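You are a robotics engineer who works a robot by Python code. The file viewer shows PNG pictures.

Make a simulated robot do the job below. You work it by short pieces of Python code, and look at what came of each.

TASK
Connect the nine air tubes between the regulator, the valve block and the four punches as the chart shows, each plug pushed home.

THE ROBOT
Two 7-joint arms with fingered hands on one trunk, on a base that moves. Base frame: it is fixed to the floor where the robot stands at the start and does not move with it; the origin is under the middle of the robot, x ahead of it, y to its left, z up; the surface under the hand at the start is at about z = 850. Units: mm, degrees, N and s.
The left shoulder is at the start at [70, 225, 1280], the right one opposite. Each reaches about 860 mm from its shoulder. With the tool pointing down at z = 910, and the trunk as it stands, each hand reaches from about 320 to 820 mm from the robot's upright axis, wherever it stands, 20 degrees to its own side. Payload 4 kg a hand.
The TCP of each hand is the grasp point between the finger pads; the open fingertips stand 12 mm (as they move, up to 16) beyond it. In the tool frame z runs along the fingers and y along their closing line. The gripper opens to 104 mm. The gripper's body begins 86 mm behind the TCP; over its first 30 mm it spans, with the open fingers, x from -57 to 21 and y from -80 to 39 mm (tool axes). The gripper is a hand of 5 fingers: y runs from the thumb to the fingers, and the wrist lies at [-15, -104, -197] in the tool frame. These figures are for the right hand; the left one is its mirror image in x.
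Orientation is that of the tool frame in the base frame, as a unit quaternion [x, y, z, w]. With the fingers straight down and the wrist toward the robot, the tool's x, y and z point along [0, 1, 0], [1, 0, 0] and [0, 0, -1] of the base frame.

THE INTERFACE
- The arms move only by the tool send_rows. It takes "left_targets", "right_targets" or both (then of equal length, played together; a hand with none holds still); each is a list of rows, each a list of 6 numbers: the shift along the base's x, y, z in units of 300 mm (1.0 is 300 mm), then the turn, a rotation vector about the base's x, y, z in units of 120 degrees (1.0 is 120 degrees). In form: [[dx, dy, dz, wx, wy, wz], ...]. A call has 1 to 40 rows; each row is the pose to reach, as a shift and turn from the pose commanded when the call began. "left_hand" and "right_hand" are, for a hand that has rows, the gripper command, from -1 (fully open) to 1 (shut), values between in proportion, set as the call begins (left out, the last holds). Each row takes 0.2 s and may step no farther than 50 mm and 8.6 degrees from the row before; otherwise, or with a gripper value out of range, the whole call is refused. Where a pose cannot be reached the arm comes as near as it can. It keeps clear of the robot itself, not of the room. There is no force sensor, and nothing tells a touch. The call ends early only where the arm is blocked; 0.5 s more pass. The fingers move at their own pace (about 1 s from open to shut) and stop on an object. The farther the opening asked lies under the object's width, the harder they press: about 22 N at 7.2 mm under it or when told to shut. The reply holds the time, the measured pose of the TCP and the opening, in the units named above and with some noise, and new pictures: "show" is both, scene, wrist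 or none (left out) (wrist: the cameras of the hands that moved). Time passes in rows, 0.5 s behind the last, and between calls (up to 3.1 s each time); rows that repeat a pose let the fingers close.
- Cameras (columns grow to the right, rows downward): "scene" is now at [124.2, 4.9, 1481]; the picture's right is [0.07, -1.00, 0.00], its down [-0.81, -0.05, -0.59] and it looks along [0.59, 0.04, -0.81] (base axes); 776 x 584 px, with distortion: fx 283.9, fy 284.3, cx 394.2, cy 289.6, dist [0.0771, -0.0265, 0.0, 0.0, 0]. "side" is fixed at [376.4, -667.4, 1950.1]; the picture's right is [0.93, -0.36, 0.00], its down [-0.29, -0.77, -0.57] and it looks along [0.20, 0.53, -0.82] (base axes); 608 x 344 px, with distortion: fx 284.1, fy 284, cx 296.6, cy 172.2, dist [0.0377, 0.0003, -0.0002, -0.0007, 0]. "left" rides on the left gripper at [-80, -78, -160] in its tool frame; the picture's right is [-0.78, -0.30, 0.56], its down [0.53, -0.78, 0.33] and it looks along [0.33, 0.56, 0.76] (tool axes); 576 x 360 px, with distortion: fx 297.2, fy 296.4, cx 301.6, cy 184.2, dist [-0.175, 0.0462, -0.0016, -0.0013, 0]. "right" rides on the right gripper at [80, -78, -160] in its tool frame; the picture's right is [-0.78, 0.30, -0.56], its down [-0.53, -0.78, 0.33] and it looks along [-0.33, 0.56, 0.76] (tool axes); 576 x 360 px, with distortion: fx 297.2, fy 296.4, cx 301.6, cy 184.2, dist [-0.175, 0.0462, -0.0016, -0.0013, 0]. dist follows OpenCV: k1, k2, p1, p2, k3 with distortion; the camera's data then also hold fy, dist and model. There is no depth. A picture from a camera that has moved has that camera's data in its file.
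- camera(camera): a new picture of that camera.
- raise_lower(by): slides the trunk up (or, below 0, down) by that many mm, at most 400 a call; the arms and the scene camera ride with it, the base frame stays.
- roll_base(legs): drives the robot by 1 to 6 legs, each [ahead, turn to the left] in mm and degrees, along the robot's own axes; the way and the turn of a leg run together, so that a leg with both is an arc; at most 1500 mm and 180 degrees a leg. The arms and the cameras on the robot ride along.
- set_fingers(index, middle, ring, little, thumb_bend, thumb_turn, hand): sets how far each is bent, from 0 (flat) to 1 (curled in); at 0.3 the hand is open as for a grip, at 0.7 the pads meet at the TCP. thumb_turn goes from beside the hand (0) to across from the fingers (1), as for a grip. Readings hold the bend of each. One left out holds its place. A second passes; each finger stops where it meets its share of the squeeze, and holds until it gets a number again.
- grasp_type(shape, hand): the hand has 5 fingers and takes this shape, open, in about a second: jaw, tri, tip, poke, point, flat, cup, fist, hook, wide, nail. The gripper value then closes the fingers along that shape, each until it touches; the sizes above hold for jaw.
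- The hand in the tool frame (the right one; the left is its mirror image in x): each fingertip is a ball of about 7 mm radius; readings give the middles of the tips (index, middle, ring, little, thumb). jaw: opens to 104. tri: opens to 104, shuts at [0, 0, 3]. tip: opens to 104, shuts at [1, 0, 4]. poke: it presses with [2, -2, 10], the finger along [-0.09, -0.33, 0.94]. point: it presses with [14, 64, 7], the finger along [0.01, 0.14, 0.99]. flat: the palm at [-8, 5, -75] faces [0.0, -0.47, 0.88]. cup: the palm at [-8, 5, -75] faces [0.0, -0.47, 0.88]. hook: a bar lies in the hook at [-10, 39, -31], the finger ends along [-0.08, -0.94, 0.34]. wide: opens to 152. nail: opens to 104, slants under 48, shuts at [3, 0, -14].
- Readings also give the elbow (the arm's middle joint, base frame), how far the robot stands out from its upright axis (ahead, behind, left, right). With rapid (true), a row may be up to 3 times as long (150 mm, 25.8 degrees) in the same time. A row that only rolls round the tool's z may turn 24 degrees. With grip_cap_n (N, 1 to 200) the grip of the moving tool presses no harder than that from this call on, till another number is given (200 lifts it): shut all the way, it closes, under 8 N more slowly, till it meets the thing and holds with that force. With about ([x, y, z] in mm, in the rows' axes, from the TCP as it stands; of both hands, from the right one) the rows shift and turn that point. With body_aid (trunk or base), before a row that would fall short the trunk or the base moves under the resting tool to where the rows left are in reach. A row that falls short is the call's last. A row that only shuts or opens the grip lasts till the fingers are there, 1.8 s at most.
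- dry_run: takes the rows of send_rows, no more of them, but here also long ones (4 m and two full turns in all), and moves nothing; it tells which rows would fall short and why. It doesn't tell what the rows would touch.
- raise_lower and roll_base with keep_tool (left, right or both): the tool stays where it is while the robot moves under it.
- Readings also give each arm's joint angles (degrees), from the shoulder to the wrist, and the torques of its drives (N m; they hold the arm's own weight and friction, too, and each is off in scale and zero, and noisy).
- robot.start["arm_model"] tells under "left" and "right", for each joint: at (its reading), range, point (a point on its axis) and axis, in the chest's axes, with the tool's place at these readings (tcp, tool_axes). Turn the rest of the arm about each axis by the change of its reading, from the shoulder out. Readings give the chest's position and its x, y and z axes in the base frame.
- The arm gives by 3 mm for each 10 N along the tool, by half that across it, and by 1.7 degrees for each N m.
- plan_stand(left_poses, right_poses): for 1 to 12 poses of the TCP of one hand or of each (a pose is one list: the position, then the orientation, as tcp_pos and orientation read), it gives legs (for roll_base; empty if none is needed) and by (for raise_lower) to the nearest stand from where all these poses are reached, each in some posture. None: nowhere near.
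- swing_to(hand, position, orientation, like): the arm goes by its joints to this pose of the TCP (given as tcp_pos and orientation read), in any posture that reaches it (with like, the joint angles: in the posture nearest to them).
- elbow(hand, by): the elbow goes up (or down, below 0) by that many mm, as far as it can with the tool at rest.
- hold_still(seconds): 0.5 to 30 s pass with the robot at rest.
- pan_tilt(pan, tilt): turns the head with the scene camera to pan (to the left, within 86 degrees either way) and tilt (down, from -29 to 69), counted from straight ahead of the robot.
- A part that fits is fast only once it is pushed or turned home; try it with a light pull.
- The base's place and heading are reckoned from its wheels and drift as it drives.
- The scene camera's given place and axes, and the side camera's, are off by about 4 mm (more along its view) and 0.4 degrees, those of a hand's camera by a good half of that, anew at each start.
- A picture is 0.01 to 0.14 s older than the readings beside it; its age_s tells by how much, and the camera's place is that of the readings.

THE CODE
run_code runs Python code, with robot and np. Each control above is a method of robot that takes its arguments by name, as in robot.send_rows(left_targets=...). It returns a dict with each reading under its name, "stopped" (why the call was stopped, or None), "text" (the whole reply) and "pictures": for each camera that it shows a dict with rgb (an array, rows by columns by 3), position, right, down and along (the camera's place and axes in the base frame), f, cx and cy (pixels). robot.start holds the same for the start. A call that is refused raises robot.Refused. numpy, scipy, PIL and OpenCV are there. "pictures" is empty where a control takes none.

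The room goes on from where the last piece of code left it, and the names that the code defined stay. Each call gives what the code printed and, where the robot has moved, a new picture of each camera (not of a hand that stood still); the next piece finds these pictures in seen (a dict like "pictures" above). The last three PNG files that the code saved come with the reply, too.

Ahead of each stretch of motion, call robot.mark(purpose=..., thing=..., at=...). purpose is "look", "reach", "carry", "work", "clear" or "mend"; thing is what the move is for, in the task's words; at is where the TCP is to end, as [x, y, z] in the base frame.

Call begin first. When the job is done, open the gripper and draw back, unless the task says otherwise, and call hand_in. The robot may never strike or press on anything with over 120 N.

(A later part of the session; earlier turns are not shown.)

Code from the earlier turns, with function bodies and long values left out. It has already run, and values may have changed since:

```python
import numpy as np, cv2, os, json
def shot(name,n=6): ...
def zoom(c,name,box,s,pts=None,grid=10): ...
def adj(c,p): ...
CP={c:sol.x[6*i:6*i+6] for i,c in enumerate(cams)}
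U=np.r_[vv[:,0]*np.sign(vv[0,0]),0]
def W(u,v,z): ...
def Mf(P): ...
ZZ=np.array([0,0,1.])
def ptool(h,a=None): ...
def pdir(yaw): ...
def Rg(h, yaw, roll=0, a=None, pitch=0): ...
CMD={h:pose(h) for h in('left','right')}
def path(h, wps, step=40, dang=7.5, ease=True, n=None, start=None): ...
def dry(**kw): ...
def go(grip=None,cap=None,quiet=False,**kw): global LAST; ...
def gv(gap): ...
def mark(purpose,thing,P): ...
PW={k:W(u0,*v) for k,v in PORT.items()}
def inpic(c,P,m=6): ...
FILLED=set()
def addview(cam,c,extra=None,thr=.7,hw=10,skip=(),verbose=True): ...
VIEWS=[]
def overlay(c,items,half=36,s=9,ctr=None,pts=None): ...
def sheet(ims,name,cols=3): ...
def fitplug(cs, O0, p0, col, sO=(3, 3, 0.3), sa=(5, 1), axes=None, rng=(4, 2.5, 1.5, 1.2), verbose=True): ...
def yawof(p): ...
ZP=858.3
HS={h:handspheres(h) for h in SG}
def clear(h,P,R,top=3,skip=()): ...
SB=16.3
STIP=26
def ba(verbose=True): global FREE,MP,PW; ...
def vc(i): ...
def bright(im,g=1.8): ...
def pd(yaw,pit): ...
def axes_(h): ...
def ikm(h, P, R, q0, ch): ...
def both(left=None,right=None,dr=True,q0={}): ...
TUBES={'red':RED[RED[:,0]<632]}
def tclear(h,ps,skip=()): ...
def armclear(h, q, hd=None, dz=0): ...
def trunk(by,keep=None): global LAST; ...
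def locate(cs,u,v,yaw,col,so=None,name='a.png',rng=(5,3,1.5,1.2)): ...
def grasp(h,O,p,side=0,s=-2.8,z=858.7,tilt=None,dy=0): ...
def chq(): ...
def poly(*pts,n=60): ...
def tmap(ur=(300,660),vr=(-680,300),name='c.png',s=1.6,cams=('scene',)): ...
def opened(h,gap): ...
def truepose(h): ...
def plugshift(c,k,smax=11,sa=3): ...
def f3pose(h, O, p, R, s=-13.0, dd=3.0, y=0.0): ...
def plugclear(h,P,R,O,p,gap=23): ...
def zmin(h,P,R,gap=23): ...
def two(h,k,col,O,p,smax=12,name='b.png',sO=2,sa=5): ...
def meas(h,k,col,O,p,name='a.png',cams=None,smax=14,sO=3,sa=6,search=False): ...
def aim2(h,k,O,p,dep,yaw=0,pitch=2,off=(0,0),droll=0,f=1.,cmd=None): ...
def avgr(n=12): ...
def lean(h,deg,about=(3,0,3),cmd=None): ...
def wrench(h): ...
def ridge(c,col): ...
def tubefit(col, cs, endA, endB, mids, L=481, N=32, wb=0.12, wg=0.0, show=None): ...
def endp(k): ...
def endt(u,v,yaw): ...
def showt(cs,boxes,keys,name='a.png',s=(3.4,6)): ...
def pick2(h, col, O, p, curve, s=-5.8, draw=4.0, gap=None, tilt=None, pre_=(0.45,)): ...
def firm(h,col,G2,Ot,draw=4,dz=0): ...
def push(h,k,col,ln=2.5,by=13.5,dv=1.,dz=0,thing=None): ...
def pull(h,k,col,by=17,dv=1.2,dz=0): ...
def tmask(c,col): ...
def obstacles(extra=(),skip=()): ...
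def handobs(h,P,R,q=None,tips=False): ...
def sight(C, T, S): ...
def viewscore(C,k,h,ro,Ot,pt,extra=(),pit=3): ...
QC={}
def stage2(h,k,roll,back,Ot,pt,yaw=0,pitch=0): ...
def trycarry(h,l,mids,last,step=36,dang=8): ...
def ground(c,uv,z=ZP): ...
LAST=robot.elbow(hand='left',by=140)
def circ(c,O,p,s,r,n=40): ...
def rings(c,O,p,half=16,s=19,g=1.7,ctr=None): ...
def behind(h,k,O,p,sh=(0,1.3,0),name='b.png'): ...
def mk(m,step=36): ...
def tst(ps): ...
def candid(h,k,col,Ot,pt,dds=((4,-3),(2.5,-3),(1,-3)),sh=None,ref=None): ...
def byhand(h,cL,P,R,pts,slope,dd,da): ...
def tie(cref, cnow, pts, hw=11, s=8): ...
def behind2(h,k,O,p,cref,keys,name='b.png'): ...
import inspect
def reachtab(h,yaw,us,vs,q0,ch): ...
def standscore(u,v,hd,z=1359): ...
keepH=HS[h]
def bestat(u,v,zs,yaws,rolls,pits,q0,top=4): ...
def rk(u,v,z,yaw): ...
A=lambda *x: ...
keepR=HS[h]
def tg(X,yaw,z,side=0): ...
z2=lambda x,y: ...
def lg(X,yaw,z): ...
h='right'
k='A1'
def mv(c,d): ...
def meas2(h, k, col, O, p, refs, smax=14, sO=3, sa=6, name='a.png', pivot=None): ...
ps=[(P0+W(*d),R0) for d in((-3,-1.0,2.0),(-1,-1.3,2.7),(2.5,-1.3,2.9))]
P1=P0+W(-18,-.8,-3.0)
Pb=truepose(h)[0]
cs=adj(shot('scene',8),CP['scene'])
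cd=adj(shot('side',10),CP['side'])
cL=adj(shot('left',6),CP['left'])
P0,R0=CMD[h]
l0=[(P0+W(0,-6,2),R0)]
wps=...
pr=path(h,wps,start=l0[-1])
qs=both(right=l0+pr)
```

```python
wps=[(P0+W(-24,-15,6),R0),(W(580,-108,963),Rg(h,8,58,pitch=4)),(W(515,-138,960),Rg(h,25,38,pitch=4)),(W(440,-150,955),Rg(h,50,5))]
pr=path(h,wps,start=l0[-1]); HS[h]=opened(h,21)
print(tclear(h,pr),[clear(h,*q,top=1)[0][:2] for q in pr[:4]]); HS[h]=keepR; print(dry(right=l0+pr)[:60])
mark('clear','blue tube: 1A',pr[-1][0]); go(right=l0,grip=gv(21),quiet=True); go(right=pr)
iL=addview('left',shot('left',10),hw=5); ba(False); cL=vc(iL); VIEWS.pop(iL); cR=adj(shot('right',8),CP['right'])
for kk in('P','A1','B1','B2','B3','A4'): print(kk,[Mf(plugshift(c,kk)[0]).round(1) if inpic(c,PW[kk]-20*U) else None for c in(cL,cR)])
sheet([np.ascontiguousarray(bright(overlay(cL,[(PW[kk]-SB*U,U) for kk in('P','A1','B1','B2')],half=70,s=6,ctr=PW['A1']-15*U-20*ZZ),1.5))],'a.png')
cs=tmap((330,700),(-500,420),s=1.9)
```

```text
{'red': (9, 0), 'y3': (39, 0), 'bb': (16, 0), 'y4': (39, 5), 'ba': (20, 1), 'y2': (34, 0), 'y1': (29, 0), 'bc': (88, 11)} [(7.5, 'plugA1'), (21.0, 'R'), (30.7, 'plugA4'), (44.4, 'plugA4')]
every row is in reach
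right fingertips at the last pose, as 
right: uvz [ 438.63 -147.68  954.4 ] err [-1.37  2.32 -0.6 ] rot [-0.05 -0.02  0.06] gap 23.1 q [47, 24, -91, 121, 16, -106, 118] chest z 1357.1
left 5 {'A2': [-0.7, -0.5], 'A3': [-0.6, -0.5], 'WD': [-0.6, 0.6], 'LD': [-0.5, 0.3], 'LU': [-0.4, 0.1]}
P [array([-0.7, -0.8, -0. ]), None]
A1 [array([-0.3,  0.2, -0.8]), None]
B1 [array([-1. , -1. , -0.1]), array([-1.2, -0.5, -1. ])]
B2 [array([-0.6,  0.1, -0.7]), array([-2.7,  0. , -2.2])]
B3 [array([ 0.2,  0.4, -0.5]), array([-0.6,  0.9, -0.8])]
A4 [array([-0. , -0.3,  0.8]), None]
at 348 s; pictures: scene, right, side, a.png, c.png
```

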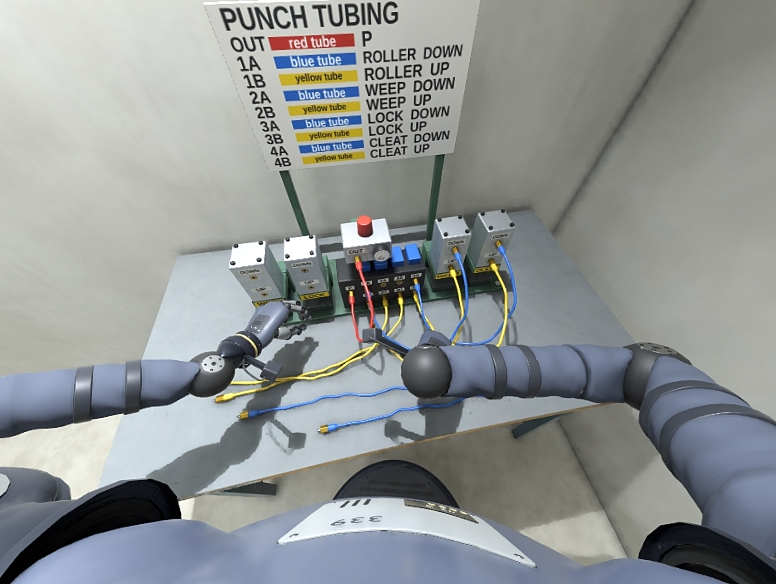

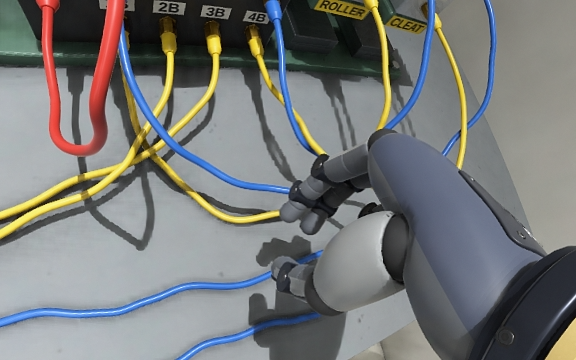

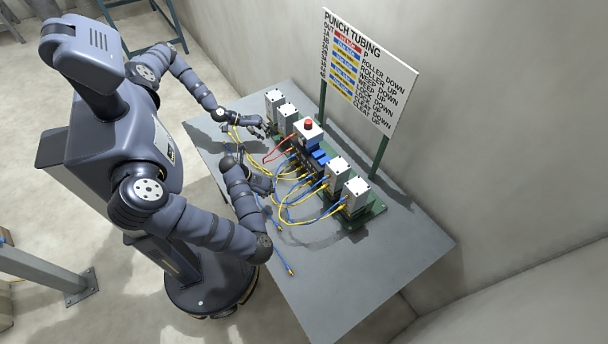

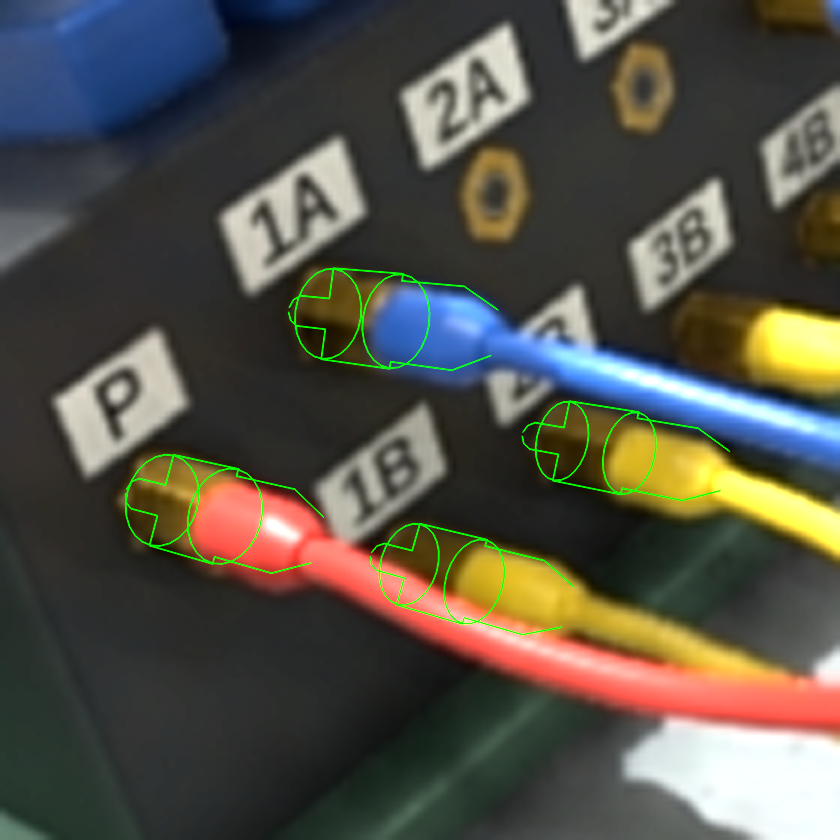

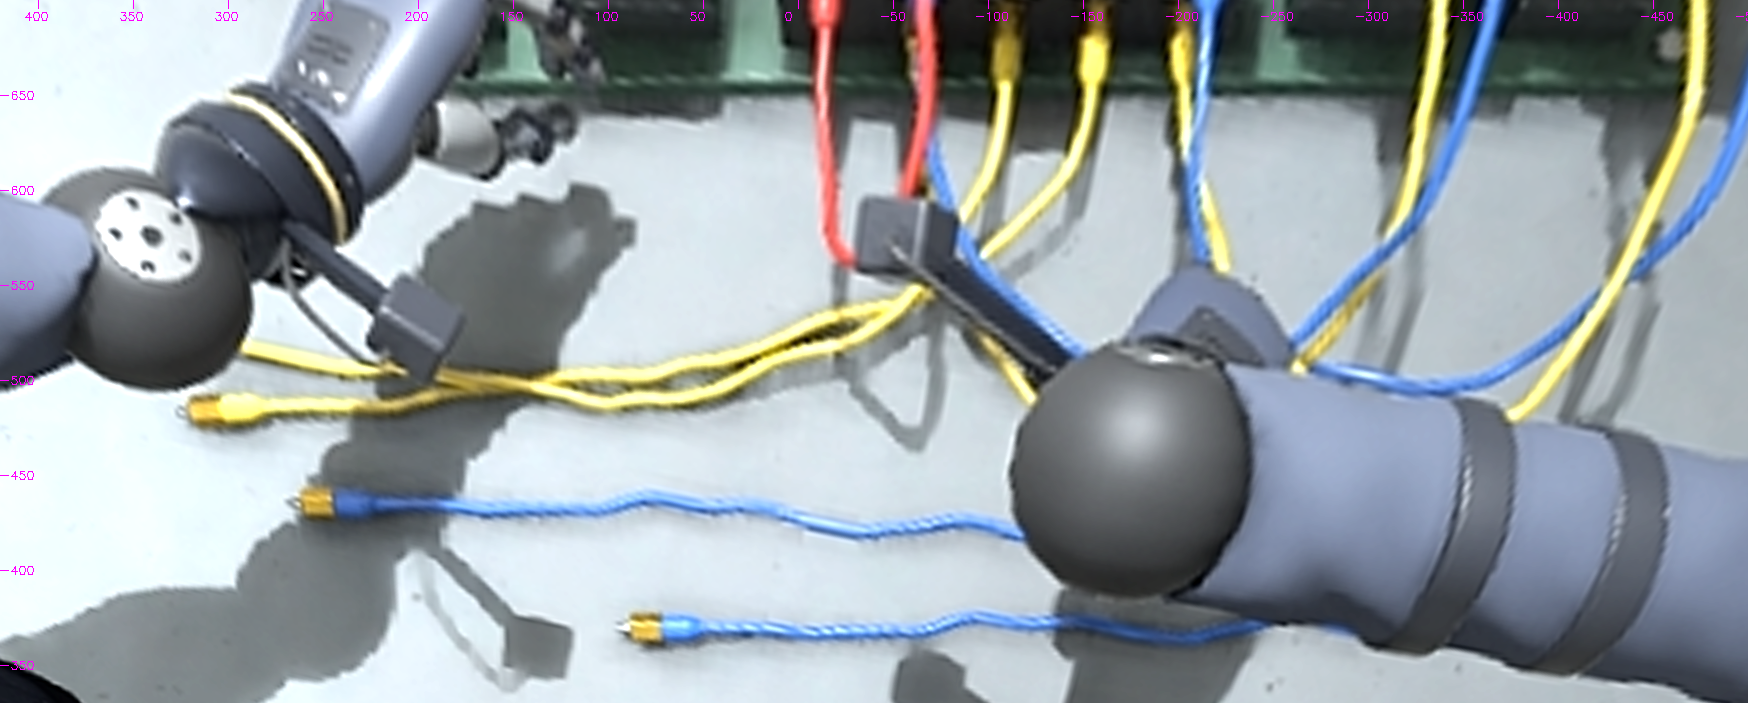

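```python
import os; fs=sorted(os.listdir('.')); print(len(fs),fs[-12:])
print([Mf(x).round() for x in ground(cs,[(471,371),(476,370),(465,372),(440,377),(400,385)])])
print([Mf(x).round() for x in ground(cd,[(277,226),(289,271)])])
for kk in('y4','ba'): print(kk,TUBES[kk][::5].round().astype(int).tolist())
h='left'; HS[h]=opened(h,20); ch=chq(); qL=np.array(LAST['left_joint angles'])
for u,v,y in((432,-272,-85),(432,-200,-90),(432,-140,-90),(432,-80,-90),(373,-300,-90),(373,-260,-90),(373,-200,-90),(400,-270,-90)):
    P,R=grasp(h,W(u,v,ZP),pdir(y),s=-3.5,z=861.2); q,e,m=ikm(h,P,R,[50,10,-100,90,10,-80,110],ch); print(u,v,y,{k:v[0] for k,v in tclear(h,[(P,R),(P+26*ZZ,R)],skip=('bc',)).items()},q.round(),round(e),round(m))
HS[h]=keepH
OtL=np.array([3.5,-2,3.5])@axes_(h); ptL=np.array(ptool(h))
for k,fill in(('A2',()),('A2',('A3',)),('A3',()),('A3',('A2',))):
    FILLED|=set(fill)
    for ro in(-10,0,10):
        for ln in(0,6):
            a=lean(h,ln,(9,0,4),stage2(h,k,ro,-9.7,OtL,ptL)); q,e,m=ikm(h,*a,[59,-5,-83,45,43,-104,164],ch); print(k,fill,ro,ln,clear(h,*a,top=3),tclear(h,[a])['red'][0],tclear(h,[a])['bb'][0],round(m if e<1.5 else -e))
    FILLED-=set(fill)
```

```text
10 ['.link', '.mark', '.new', '.shown', 'a.png', 'b.png', 'c.png', 'now.json', 'pics', 'printed.txt']
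[array([ 429., -285.,  858.]), array([ 429., -298.,  858.]), array([ 429., -270.,  858.]), array([ 429., -205.,  858.]), array([ 428., -104.,  858.])]
[array([ 427., -281.,  858.]), array([ 371., -461.,  858.])]
y4 [[632, -195, 899], [593, -197, 905], [556, -203, 913], [521, -217, 920], [489, -241, 920], [466, -273, 919], [461, -311, 919], [467, -347, 927], [494, -373, 942], [527, -389, 957], [563, -395, 970], [600, -397, 980]]
ba [[632, -397, 1050], [593, -399, 1037], [558, -398, 1018], [527, -394, 992], [501, -382, 963], [485, -356, 935], [483, -322, 914], [487, -283, 905], [504, -246, 908], [528, -212, 918], [560, -197, 932], [599, -192, 944]]
432 -272 -85 {'red': 160, 'y3': 10, 'bb': 21, 'y4': -3, 'ba': 16, 'y2': 156, 'y1': 175} [ 40.  -9. -95.  76.   3. -92. 114.] 0 10
432 -200 -90 {'red': 95, 'y3': 1, 'bb': 12, 'y4': 36, 'ba': 48, 'y2': 110, 'y1': 121} [  44.    4. -102.   93.    6.  -93.  117.] 0 22
432 -140 -90 {'red': 53, 'y3': 9, 'bb': 28, 'y4': 84, 'ba': 86, 'y2': 81, 'y1': 84} [  44.   14. -104.  104.    3.  -93.  119.] 0 22
432 -80 -90 {'red': 39, 'y3': 41, 'bb': 51, 'y4': 137, 'ba': 133, 'y2': 62, 'y1': 56} [  43.   24. -106.  112.   -1.  -92.  120.] 0 23
373 -300 -90 {'red': 209, 'y3': 75, 'bb': 86, 'y4': 43, 'ba': 68, 'y2': 215, 'y1': 231} [ 34. -15. -96.  74.  -3. -93. 111.] 0 4
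373 -260 -90 {'red': 176, 'y3': 58, 'bb': 73, 'y4': 51, 'ba': 74, 'y2': 193, 'y1': 204} [ 35.  -8. -98.  84.  -2. -96. 113.] 0 11
373 -200 -90 {'red': 134, 'y3': 51, 'bb': 71, 'y4': 81, 'ba': 98, 'y2': 161, 'y1': 167} [  40.    1. -106.   96.    3.  -99.  122.] 0 16
400 -270 -90 {'red': 170, 'y3': 38, 'bb': 49, 'y4': 22, 'ba': 46, 'y2': 177, 'y1': 192} [ 37.  -8. -97.  80.   1. -93. 112.] 0 11
A2 () -10 0 [(-8.3, 'gauge', 13), (5.1, 'block', 22), (9.1, 'reg', 13)] 8 20 5
A2 () -10 6 [(1.9, 'gauge', 13), (5.5, 'block', 24), (7.8, 'plugA1', 23)] 5 18 4
A2 () 0 0 [(-9.6, 'gauge', 13), (4.4, 'plugA1', 23), (5.1, 'block', 22)] 1 15 8
A2 () 0 6 [(1.0, 'gauge', 13), (3.3, 'plugA1', 23), (5.5, 'block', 24)] -1 13 4
A2 () 10 0 [(-9.1, 'gauge', 13), (0.3, 'plugA1', 23), (5.1, 'block', 22)] -2 11 8
A2 () 10 6 [(0.3, 'plugA1', 23), (1.4, 'gauge', 13), (5.5, 'block', 24)] -2 10 4
A2 ('A3',) -10 0 [(-8.3, 'gauge', 13), (1.8, 'plugA3', 31), (5.1, 'block', 22)] 8 20 5
A2 ('A3',) -10 6 [(1.1, 'plugA3', 31), (1.9, 'gauge', 13), (5.5, 'block', 24)] 5 18 4
A2 ('A3',) 0 0 [(-9.6, 'gauge', 13), (4.4, 'plugA1', 23), (5.1, 'block', 22)] 1 15 8
A2 ('A3',) 0 6 [(1.0, 'gauge', 13), (3.3, 'plugA1', 23), (5.5, 'block', 24)] -1 13 4
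A2 ('A3',) 10 0 [(-9.1, 'gauge', 13), (0.3, 'plugA1', 23), (5.1, 'block', 22)] -2 11 8
A2 ('A3',) 10 6 [(0.3, 'plugA1', 23), (1.4, 'gauge', 13), (5.5, 'block', 24)] -2 10 4
A3 () -10 0 [(-6.1, 'R', 1), (1.8, 'plugA4', 31), (5.1, 'block', 22)] 50 23 -18
A3 () -10 6 [(-0.9, 'R', 1), (1.1, 'plugA4', 31), (5.5, 'block', 24)] 49 24 -11
A3 () 0 0 [(5.1, 'block', 22), (7.5, 'plugA4', 31), (10.1, 'gauge', 13)] 42 52 5
A3 () 0 6 [(5.5, 'block', 24), (6.7, 'plugA4', 31), (14.8, 'gauge', 16)] 42 52 7
A3 () 10 0 [(-4.5, 'gauge', 13), (5.1, 'block', 22), (9.6, 'reg', 13)] 37 45 10
A3 () 10 6 [(4.3, 'gauge', 13), (5.5, 'block', 24), (12.4, 'plugA4', 31)] 37 44 7
A3 ('A2',) -10 0 [(-6.1, 'R', 1), (1.8, 'plugA4', 31), (5.1, 'block', 22)] 50 23 -18
A3 ('A2',) -10 6 [(-0.9, 'R', 1), (1.1, 'plugA4', 31), (5.5, 'block', 24)] 49 24 -11
A3 ('A2',) 0 0 [(4.4, 'plugA2', 23), (5.1, 'block', 22), (7.5, 'plugA4', 31)] 42 52 5
A3 ('A2',) 0 6 [(3.3, 'plugA2', 23), (5.5, 'block', 24), (6.7, 'plugA4', 31)] 42 52 7
A3 ('A2',) 10 0 [(-4.5, 'gauge', 13), (0.3, 'plugA2', 23), (5.1, 'block', 22)] 37 45 10
A3 ('A2',) 10 6 [(0.3, 'plugA2', 23), (4.3, 'gauge', 13), (5.5, 'block', 24)] 37 44 7
at 348 s; pictures: none, as the robot has not moved
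```

```python
h='left'; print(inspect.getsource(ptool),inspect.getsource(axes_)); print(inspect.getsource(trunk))
cs=adj(shot('scene',10),CP['scene']); Od,pdd=fitplug([cs],W(370,72,ZP),pdir(90),'blue',sO=(3,3,.3))
wl=[(W(480,85,930),Rg(h,-100,-12,pitch=3)),lg(Od,-90,890),lg(Od,-90,868.6),lg(Od+W(0,110,0),-90,868.6),lg(Od+W(0,220,0),-90,868.6)]
print(dry(left=wl)[:400])
for z in(1359,1400,1440):
    ch=chq(); ch[2]=z; out=[]
    for k,ro,ln in(('A2',-4,8),('A3',0,2.5)):
        for back,l in((18,ln-3),(-9.7,ln)):
            a=lean(h,l,(9,0,4),stage2(h,k,ro,back,OtL,ptL)); q,e,m=ikm(h,*a,[59,-5,-83,45,43,-104,164],ch); out.append((k,back,round(m if e<1.5 else -e),q.round().astype(int).tolist()))
    for u,v in((429,-285),(373,-240)):
        q,e,m=ikm(h,*grasp(h,W(u,v,ZP),pdir(-90),s=-3.5,z=861.2),[50,10,-100,90,10,-80,110],ch); out.append((v,round(m if e<1.5 else -e)))
    print(z,out)
```

```text
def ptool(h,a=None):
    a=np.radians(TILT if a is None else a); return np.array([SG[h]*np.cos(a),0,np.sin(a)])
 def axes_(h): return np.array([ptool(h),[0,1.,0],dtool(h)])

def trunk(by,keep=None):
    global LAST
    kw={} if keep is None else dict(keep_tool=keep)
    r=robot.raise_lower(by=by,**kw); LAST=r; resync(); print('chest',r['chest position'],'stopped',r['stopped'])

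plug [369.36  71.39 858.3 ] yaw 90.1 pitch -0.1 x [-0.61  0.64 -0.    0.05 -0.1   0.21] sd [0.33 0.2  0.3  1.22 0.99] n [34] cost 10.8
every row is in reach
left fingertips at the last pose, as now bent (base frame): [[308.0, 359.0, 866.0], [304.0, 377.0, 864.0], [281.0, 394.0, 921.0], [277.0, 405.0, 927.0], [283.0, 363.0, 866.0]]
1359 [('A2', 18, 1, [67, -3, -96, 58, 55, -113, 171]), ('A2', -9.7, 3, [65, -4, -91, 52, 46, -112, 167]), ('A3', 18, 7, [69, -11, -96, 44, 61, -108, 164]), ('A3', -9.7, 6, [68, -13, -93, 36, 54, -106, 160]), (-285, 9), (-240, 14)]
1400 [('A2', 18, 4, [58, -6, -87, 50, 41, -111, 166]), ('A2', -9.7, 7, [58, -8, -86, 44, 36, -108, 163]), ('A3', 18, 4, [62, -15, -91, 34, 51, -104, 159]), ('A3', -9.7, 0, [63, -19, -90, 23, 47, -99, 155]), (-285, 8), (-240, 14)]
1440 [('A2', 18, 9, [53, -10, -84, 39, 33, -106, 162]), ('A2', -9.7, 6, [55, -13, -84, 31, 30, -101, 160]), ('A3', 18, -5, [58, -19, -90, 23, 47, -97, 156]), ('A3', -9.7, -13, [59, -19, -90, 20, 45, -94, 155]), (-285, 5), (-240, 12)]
at 348 s; pictures: scene, side
```

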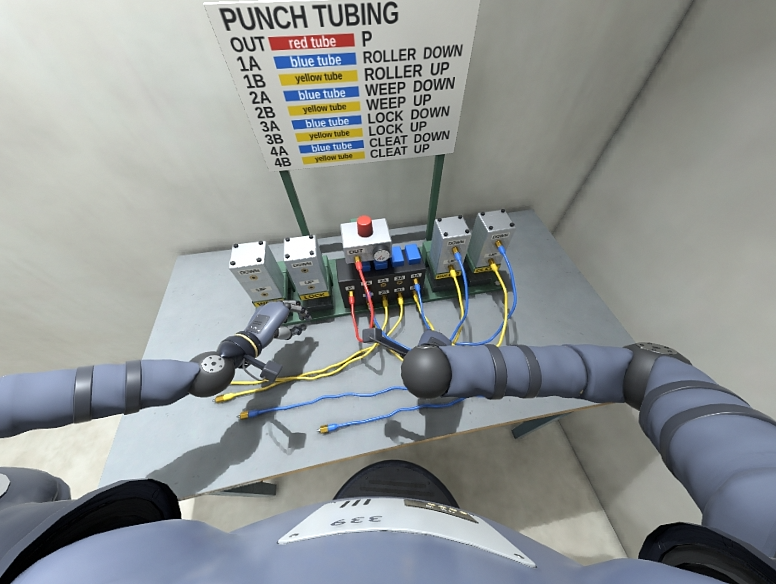

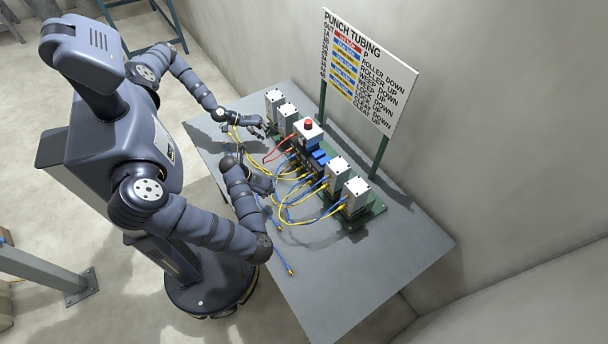

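```python
for dh in(0,-8,-16,-24):
  for z in(1359,1400):
    ch=chq(); ch[2]=z; ch[3]+=dh; out=[]
    for k,ro,ln in(('A2',-4,8),('A3',0,2.5)):
        for back,l in((18,ln-3),(-9.7,ln)):
            a=lean(h,l,(9,0,4),stage2(h,k,ro,back,OtL,ptL)); q,e,m=ikm(h,*a,[59,-5,-83,45,43,-104,164],ch); out.append((k,round(m if e<1.5 else -e)))
    for u,v in((429,-285),(373,-300),(373,-380),(373,-460)):
        q,e,m=ikm(h,*grasp(h,W(u,v,ZP),pdir(-90),s=-3.5,z=861.2),[50,10,-100,90,10,-80,110],ch); out.append((v,round(m if e<1.5 else -e)))
    print(dh,z,out)
QC.clear()
for k in('A2','A3'):
    print(k)
    for u in (250,330,400):
        print(u,[ [round(viewscore(np.array([u,v,z],float),k,'left',-2,OtL,ptL)) for z in (960,1000,1040,1090)] for v in (-170,-240,-320,-400,-480)])
```

```text
0 1359 [('A2', 1), ('A2', 3), ('A3', 7), ('A3', 6), (-285, 9), (-300, 4), (-380, -44), (-460, -108)]
0 1400 [('A2', 4), ('A2', 7), ('A3', 4), ('A3', 0), (-285, 8), (-300, 3), (-380, -50), (-460, -114)]
-8 1359 [('A2', -17), ('A2', -5), ('A3', 0), ('A3', 3), (-285, 16), (-300, 10), (-380, -17), (-460, -79)]
-8 1400 [('A2', 0), ('A2', 0), ('A3', 5), ('A3', 7), (-285, 15), (-300, 9), (-380, -24), (-460, -86)]
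-16 1359 [('A2', -38), ('A2', -26), ('A3', -15), ('A3', -3), (-285, 19), (-300, 15), (-380, 3), (-460, -47)]
-16 1400 [('A2', -21), ('A2', -9), ('A3', 0), ('A3', 2), (-285, 22), (-300, 15), (-380, 1), (-460, -56)]
-24 1359 [('A2', -55), ('A2', -43), ('A3', -33), ('A3', -22), (-285, 16), (-300, 11), (-380, 11), (-460, -14)]
-24 1400 [('A2', -38), ('A2', -25), ('A3', -16), ('A3', -5), (-285, 22), (-300, 17), (-380, 9), (-460, -25)]
A2
250 [[18, 17, 15, 9], [14, 12, 10, 8], [10, 8, 5, 3], [8, 5, 2, -1], [7, 4, 1, -2]]
330 [[17, 15, 13, 7], [12, 10, 7, 5], [9, 5, 2, -2], [7, 3, 0, -5], [-5, 3, 1, -3]]
400 [[16, 13, 11, 6], [10, 6, 3, 1], [7, 2, -2, -7], [-6, 3, -1, -6], [4, -1, -4, -3]]
A3
250 [[21, 19, 15, 7], [17, 15, 13, 12], [12, 10, 8, 6], [4, 6, 4, 1], [-4, -2, 2, -2]]
330 [[21, 19, 12, 1], [15, 13, 11, 9], [8, 7, 4, 2], [-4, 4, 0, -4], [-1, -2, -2, -4]]
400 [[20, 18, 7, -6], [14, 10, 8, 7], [4, 4, 0, -3], [-2, -4, -2, -8], [-5, -5, -1, -4]]
at 348 s; pictures: none, as the robot has not moved
```

```python
Xd=Od+1*pdd+W(.5,0,0)
pl=path('left',[(W(500,88,935),Rg(h,-102,-14,pitch=4)),lg(Xd+W(14,0,0),-90,897),lg(Xd,-90,876),lg(Xd,-90,868.6)])
pr=path('right',[(W(405,-290,962),Rg('right',68,-12,pitch=3)),(W(420,-560,935),Rg('right',75,-22,pitch=6))],step=46)
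pd2=path('left',[lg(Xd+W(0,215,0),-90,868.6)],step=36,start=pl[-1])
print(len(pl),len(pr),len(pd2),tclear('right',pr),tclear('left',pl+pd2,skip=('bc',))); qs=both(left=pl+pd2,right=pr)
if dry(left=pl+pd2,right=pr+[pr[-1]]*(len(pl+pd2)-len(pr))).startswith('every'):
    mark('reach','near blue tube: left plug',pl[-1][0]); n=len(pl); go(left=pl,right=pr[:n]); c0=shot('left',3); print(LAST['left_fingertips'])
    sheet([bright(zoom(c0,None,(230,140,410,290),4,grid=0),1.4)],'a.png')
```

```text
8 11 8 {'red': (120, 0), 'y3': (59, 1), 'bb': (60, 1), 'y4': (52, 2), 'ba': (71, 4), 'y2': (142, 0), 'y1': (154, 0), 'bc': (90, 0)} {'red': (87, 2), 'y3': (157, 0), 'bb': (142, 0), 'y4': (278, 1), 'ba': (270, 2), 'y2': (66, 3), 'y1': (62, 3)}
left 16 margin 9 end q [  16   86 -105  125  -47  -55  141] clear (63.6, 'L', 21)
right 11 margin 6 end q [ 38  84 -90 100 -72 -23 166] clear (161.3, 'plugA4', 20)
arms apart 149 at 0
['every row is in reach']
left: uvz [368.96  73.91 868.8 ] err [-0.83  0.8   0.2 ] rot [-0.07 -0.03  0.09] gap 8.4 q [20, 50, -99, 130, -24, -86, 115] chest z 1358.1
right: uvz [ 400.15 -466.45  950.2 ] err [-2.01  0.53  0.4 ] rot [-0.01  0.    0.07] gap 23.1 q [49, 84, -105, 119, -40, -36, 133] chest z 1358.1
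[[-8.9, 10.6, 3.9], [9.5, 11.8, 3.9], [25.5, -7.0, -54.5], [35.8, -8.2, -61.3], [-0.1, -12.4, 3.1]]
at 351 s; pictures: scene, right, left, side, a.png
```

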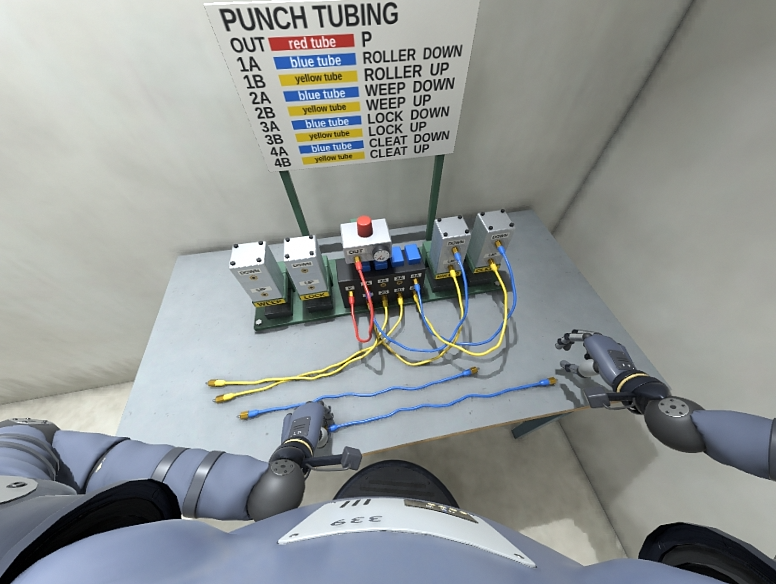

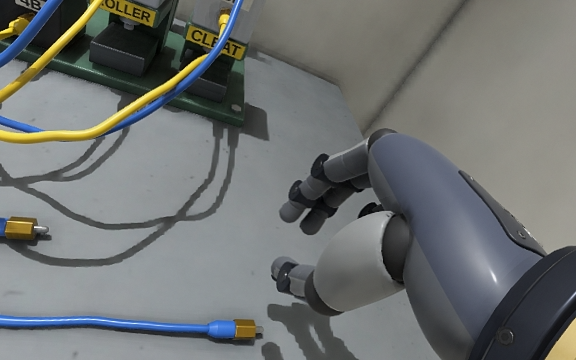

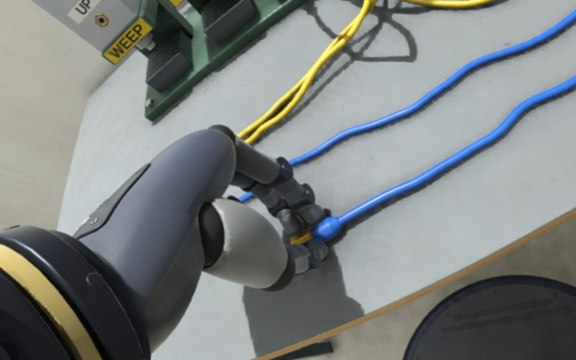

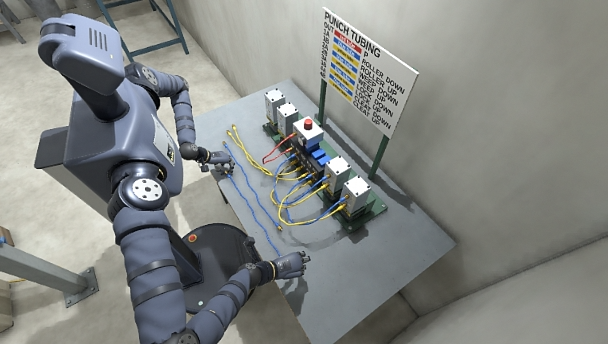

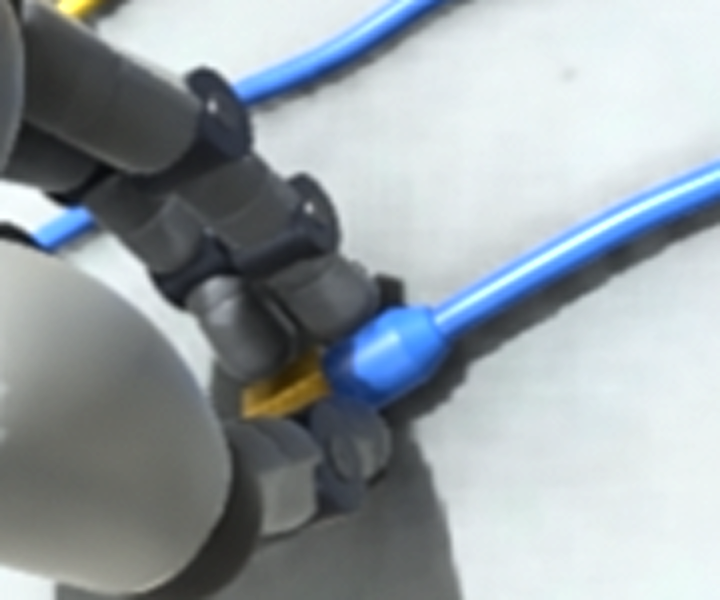

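```python
cR=adj(shot('right',8),CP['right']); cs=adj(shot('scene',10),CP['scene']); Oc,pc_=locate([cs,cR],429,-285,-88,'blue')
TUBES['y4']=tubefit('yellow',[cs,cR,adj(shot('side',8),CP['side'])],endp('B4'),endp('CU'),[TUBES['y4'][i] for i in(10,20,30,40,50)])
mark('carry','near blue tube: slide it into reach of the left hand',pd2[-1][0]); go(left=pd2,right=path('right',[pr[-1]],n=len(pd2)-3))
cs=tmap((320,640),(-480,420),s=1.9)
```

```text
plug [ 429.22 -280.79  858.91] yaw -81.5 pitch 0.7 x [-4.2   0.37  0.61  6.55  0.71  0.17  0.08] sd [0.16 0.17 0.27 0.73 0.85] n [31, 34] cost 68.5
left: uvz [369.55 287.53 870.4 ] err [-0.24 -0.58  1.8 ] rot [ 0.04  0.2  -0.01] gap 8.5 q [14, 86, -102, 125, -46, -55, 141] chest z 1358.3
right: uvz [ 418.43 -559.77  933.8 ] err [-1.57  0.23 -1.2 ] rot [ 0.18  0.11 -0.18] gap 23.1 q [46, 83, -100, 99, -72, -25, 168] chest z 1358.3
at 354 s; pictures: scene, right, left, side, a.png, c.png
```

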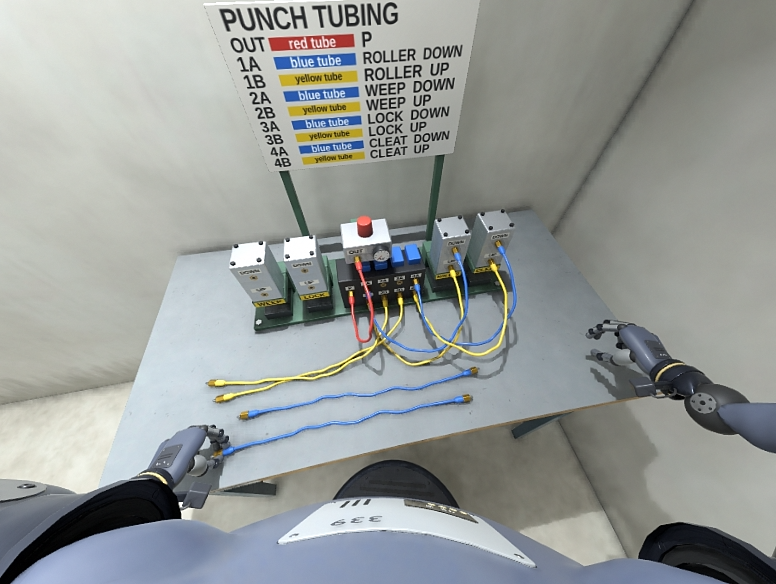

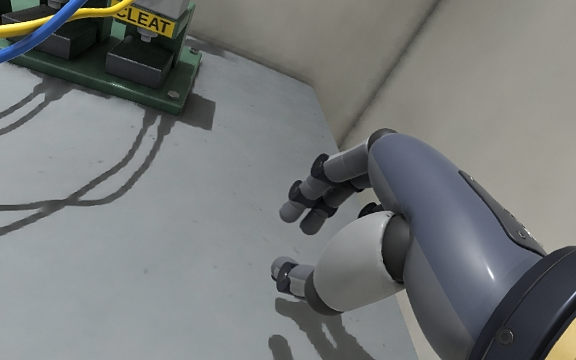

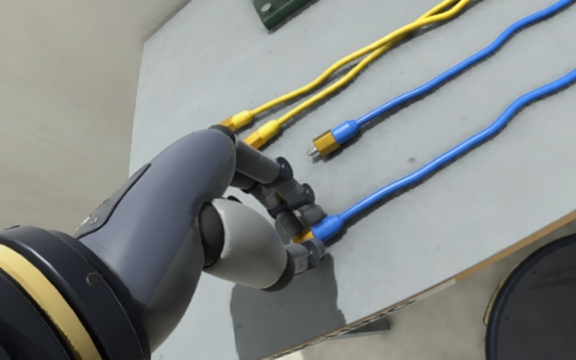

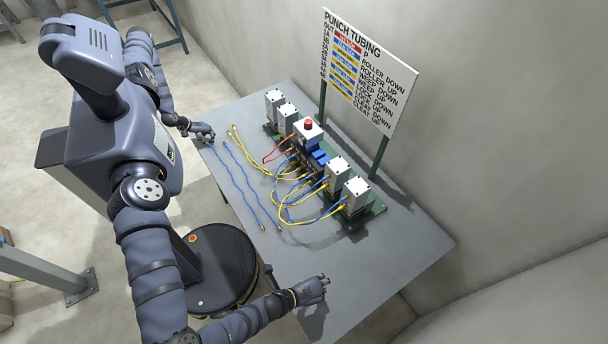

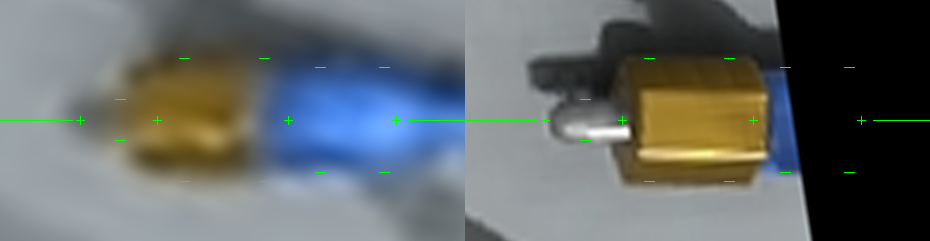

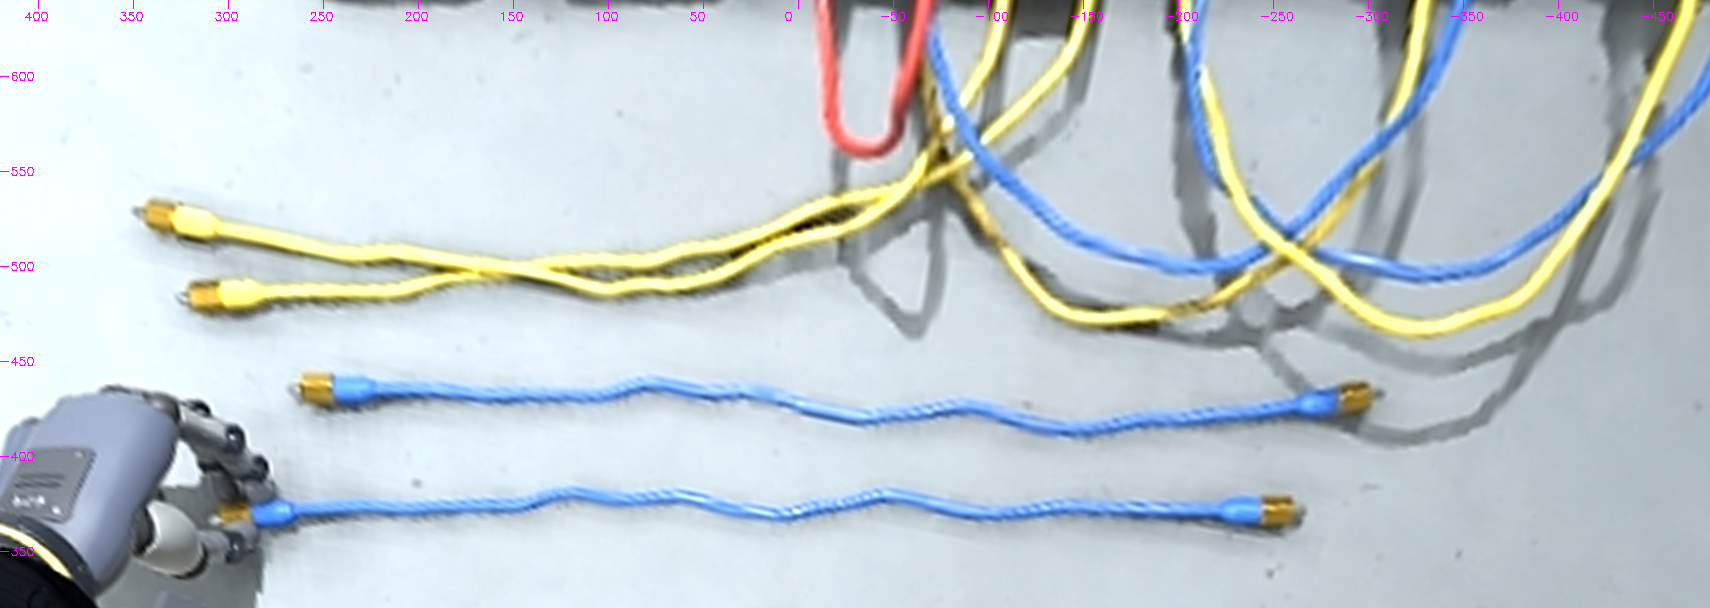

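```python
cd=adj(shot('side',12),CP['side']); cRn=adj(shot('right',6),CP['right'])
TUBES['y4']=tubefit('yellow',[cs,cR,cd],endp('B4'),endp('CU'),[A(560,-203,905),A(490,-235,915),A(445,-300,920),A(470,-365,935),A(550,-395,965)])
TUBES['y3']=tubefit('yellow',[cs,cR,cd],endp('B1'),endp('RU'),[TUBES['y3'][i] for i in(10,20,30,40,50,60)])
TUBES['bb']=tubefit('blue',[cs,cR,cd],endp('RD'),endp('A1'),[TUBES['bb'][i] for i in(10,20,30,40,50,60)])
TUBES['ba']=tubefit('blue',[cs,cR,cd],endp('CD'),endp('A4'),[TUBES['ba'][i] for i in(10,20,30,40,50)])
showt([cd,cs,cR],[(255,160,365,235),(360,250,530,385),(0,0,260,170)],['y4','y3','bb','ba'],s=(7,5,3))
print(TUBES['y4'][::5].round().astype(int).tolist())
TUBES['bd']=poly(A(371,263,855),A(375,140,855),A(378,60,855),A(370,0,855),A(378,-50,855),A(371,-120,855),A(371,-243,857),A(371,-265,857),n=80)
HS[h]=opened(h,20)
for u,v in((429,-283),(415,-283),(400,-283),(429,-220),(425,-150)):
    P,R=grasp(h,W(u,v,ZP),pdir(-83),s=-4,z=861.2,tilt=10); print(u,v,{k:v[0] for k,v in tclear(h,[(P,R),(P+26*ZZ,R)],skip=('bc',)).items()})
HS[h]=keepH
```

```text
[[632, -195, 899], [597, -196, 906], [564, -201, 916], [530, -209, 918], [498, -223, 919], [471, -245, 923], [448, -272, 929], [439, -303, 942], [448, -334, 955], [473, -356, 966], [503, -371, 977], [535, -383, 986], [569, -390, 991], [604, -394, 989]]
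429 -283 {'red': 166, 'y3': 18, 'bb': 24, 'y4': -4, 'ba': 11, 'y2': 163, 'y1': 181, 'bd': 27}
415 -283 {'red': 172, 'y3': 31, 'bb': 38, 'y4': -2, 'ba': 22, 'y2': 174, 'y1': 190, 'bd': 19}
400 -283 {'red': 179, 'y3': 43, 'bb': 51, 'y4': 5, 'ba': 35, 'y2': 185, 'y1': 200, 'bd': 10}
429 -220 {'red': 111, 'y3': 7, 'bb': 7, 'y4': 20, 'ba': 39, 'y2': 125, 'y1': 137, 'bd': 24}
425 -150 {'red': 68, 'y3': 22, 'bb': 32, 'y4': 80, 'ba': 87, 'y2': 91, 'y1': 96, 'bd': 22}
at 354 s; pictures: a.png
```

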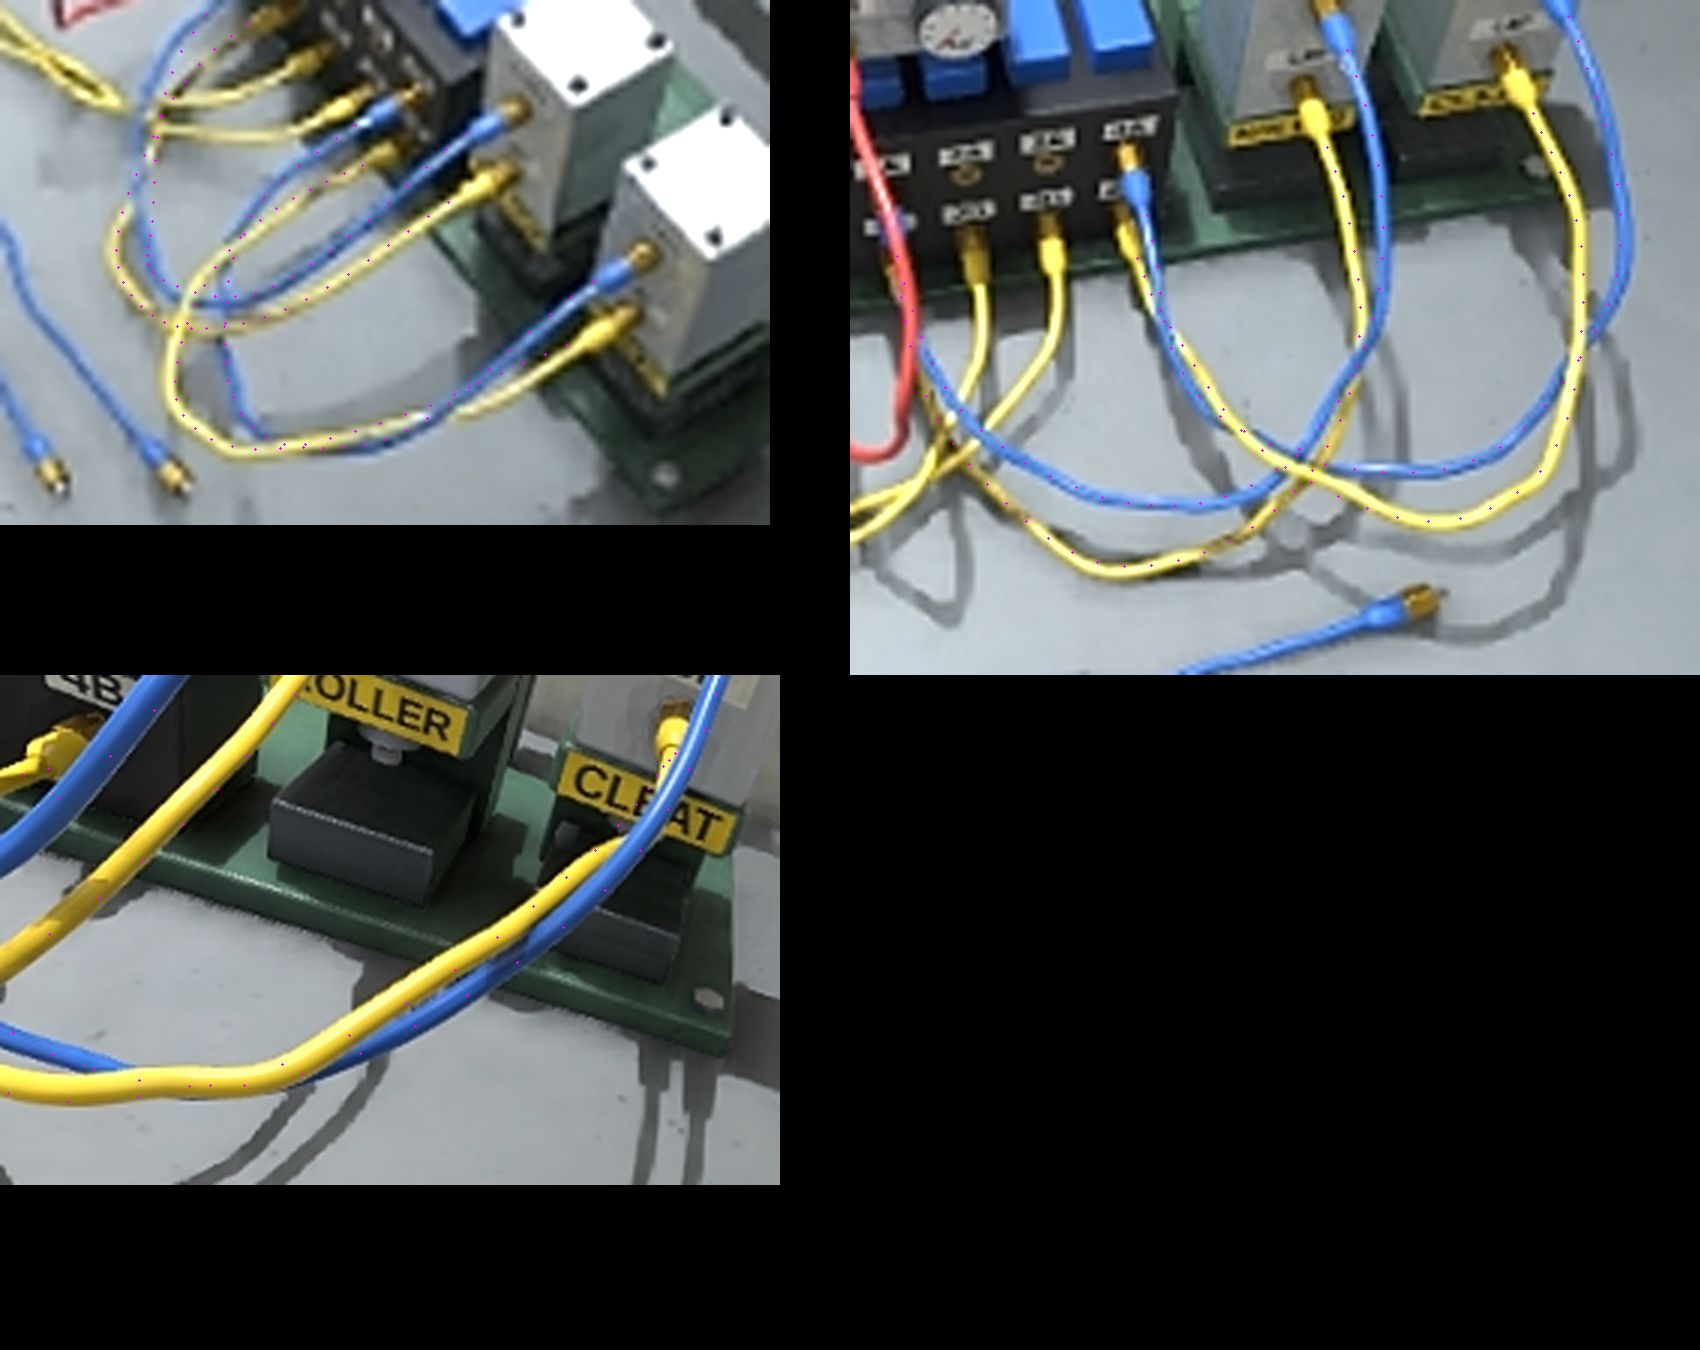

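```python
cL=adj(shot('left',6),CP['left']); Ol,pl_=fitplug([cL,cs],W(436,245,ZP),pdir(88),'blue',sO=(3,3,.3))
Xc=Ol+1*pl_+W(.3,0,0); P0,R0=CMD[h]; y_=yawof(pl_)-180
pl=path(h,[(P0+ZZ*22,R0),lg(Xc+W(-14,8,0),y_,893),lg(Xc,y_,878),lg(Xc,y_,868.6)],step=30)
pd2=path(h,[lg(Xc+W(-3,60,0),y_+5,868.6),lg(Xc+W(-14,130,0),y_+8,868.6)],step=36,start=pl[-1])
print(tclear(h,pl+pd2,skip=('bc',))); qs=both(left=pl+pd2)
if dry(left=pl+pd2).startswith('every'):
    mark('reach','far blue tube: left plug',pl[-1][0]); go(left=pl); c0=shot('left',3); print(LAST['left_fingertips'])
    mark('carry','far blue tube: slide its right plug out from under the 4B loop',pd2[-1][0]); go(left=pd2)
    sheet([bright(zoom(c0,None,(230,140,410,290),4,grid=0),1.4)],'a.png'); cs=tmap((320,640),(-400,450),s=1.9)
```

```text
plug [434.74 243.29 858.05] yaw 90.2 pitch -0.8 x [-1.76  1.2  -0.25  2.18 -0.83  0.37  0.18] sd [0.14 0.2  0.24 0.81 0.84] n [35, 34] cost 30.8
{'red': (255, 4), 'y3': (319, 5), 'bb': (321, 4), 'y4': (423, 5), 'ba': (422, 5), 'y2': (27, 5), 'y1': (46, 5), 'bd': (25, 0)}
left 11 margin 14 end q [  17   93 -100  115  -46  -43  154] clear (177.6, 'plate', 21)
arms apart 545 at 4
['every row is in reach']
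left: uvz [433.73 244.43 869.1 ] err [-1.24 -0.57  0.5 ] rot [ 0.11  0.11 -0.18] gap 8.4 q [20, 82, -95, 124, -29, -52, 127] chest z 1358.4
[[-8.9, 10.6, 3.9], [8.1, 11.7, 3.6], [25.5, -7.0, -54.5], [35.8, -8.2, -61.3], [0.2, -12.8, 2.1]]
left: uvz [419.93 373.03 869.2 ] err [-0.94 -1.95  0.6 ] rot [-0.04 -0.12 -0.04] gap 7.4 q [14, 92, -96, 115, -46, -43, 154] chest z 1358.3
at 357 s; pictures: scene, left, side, a.png, c.png
```

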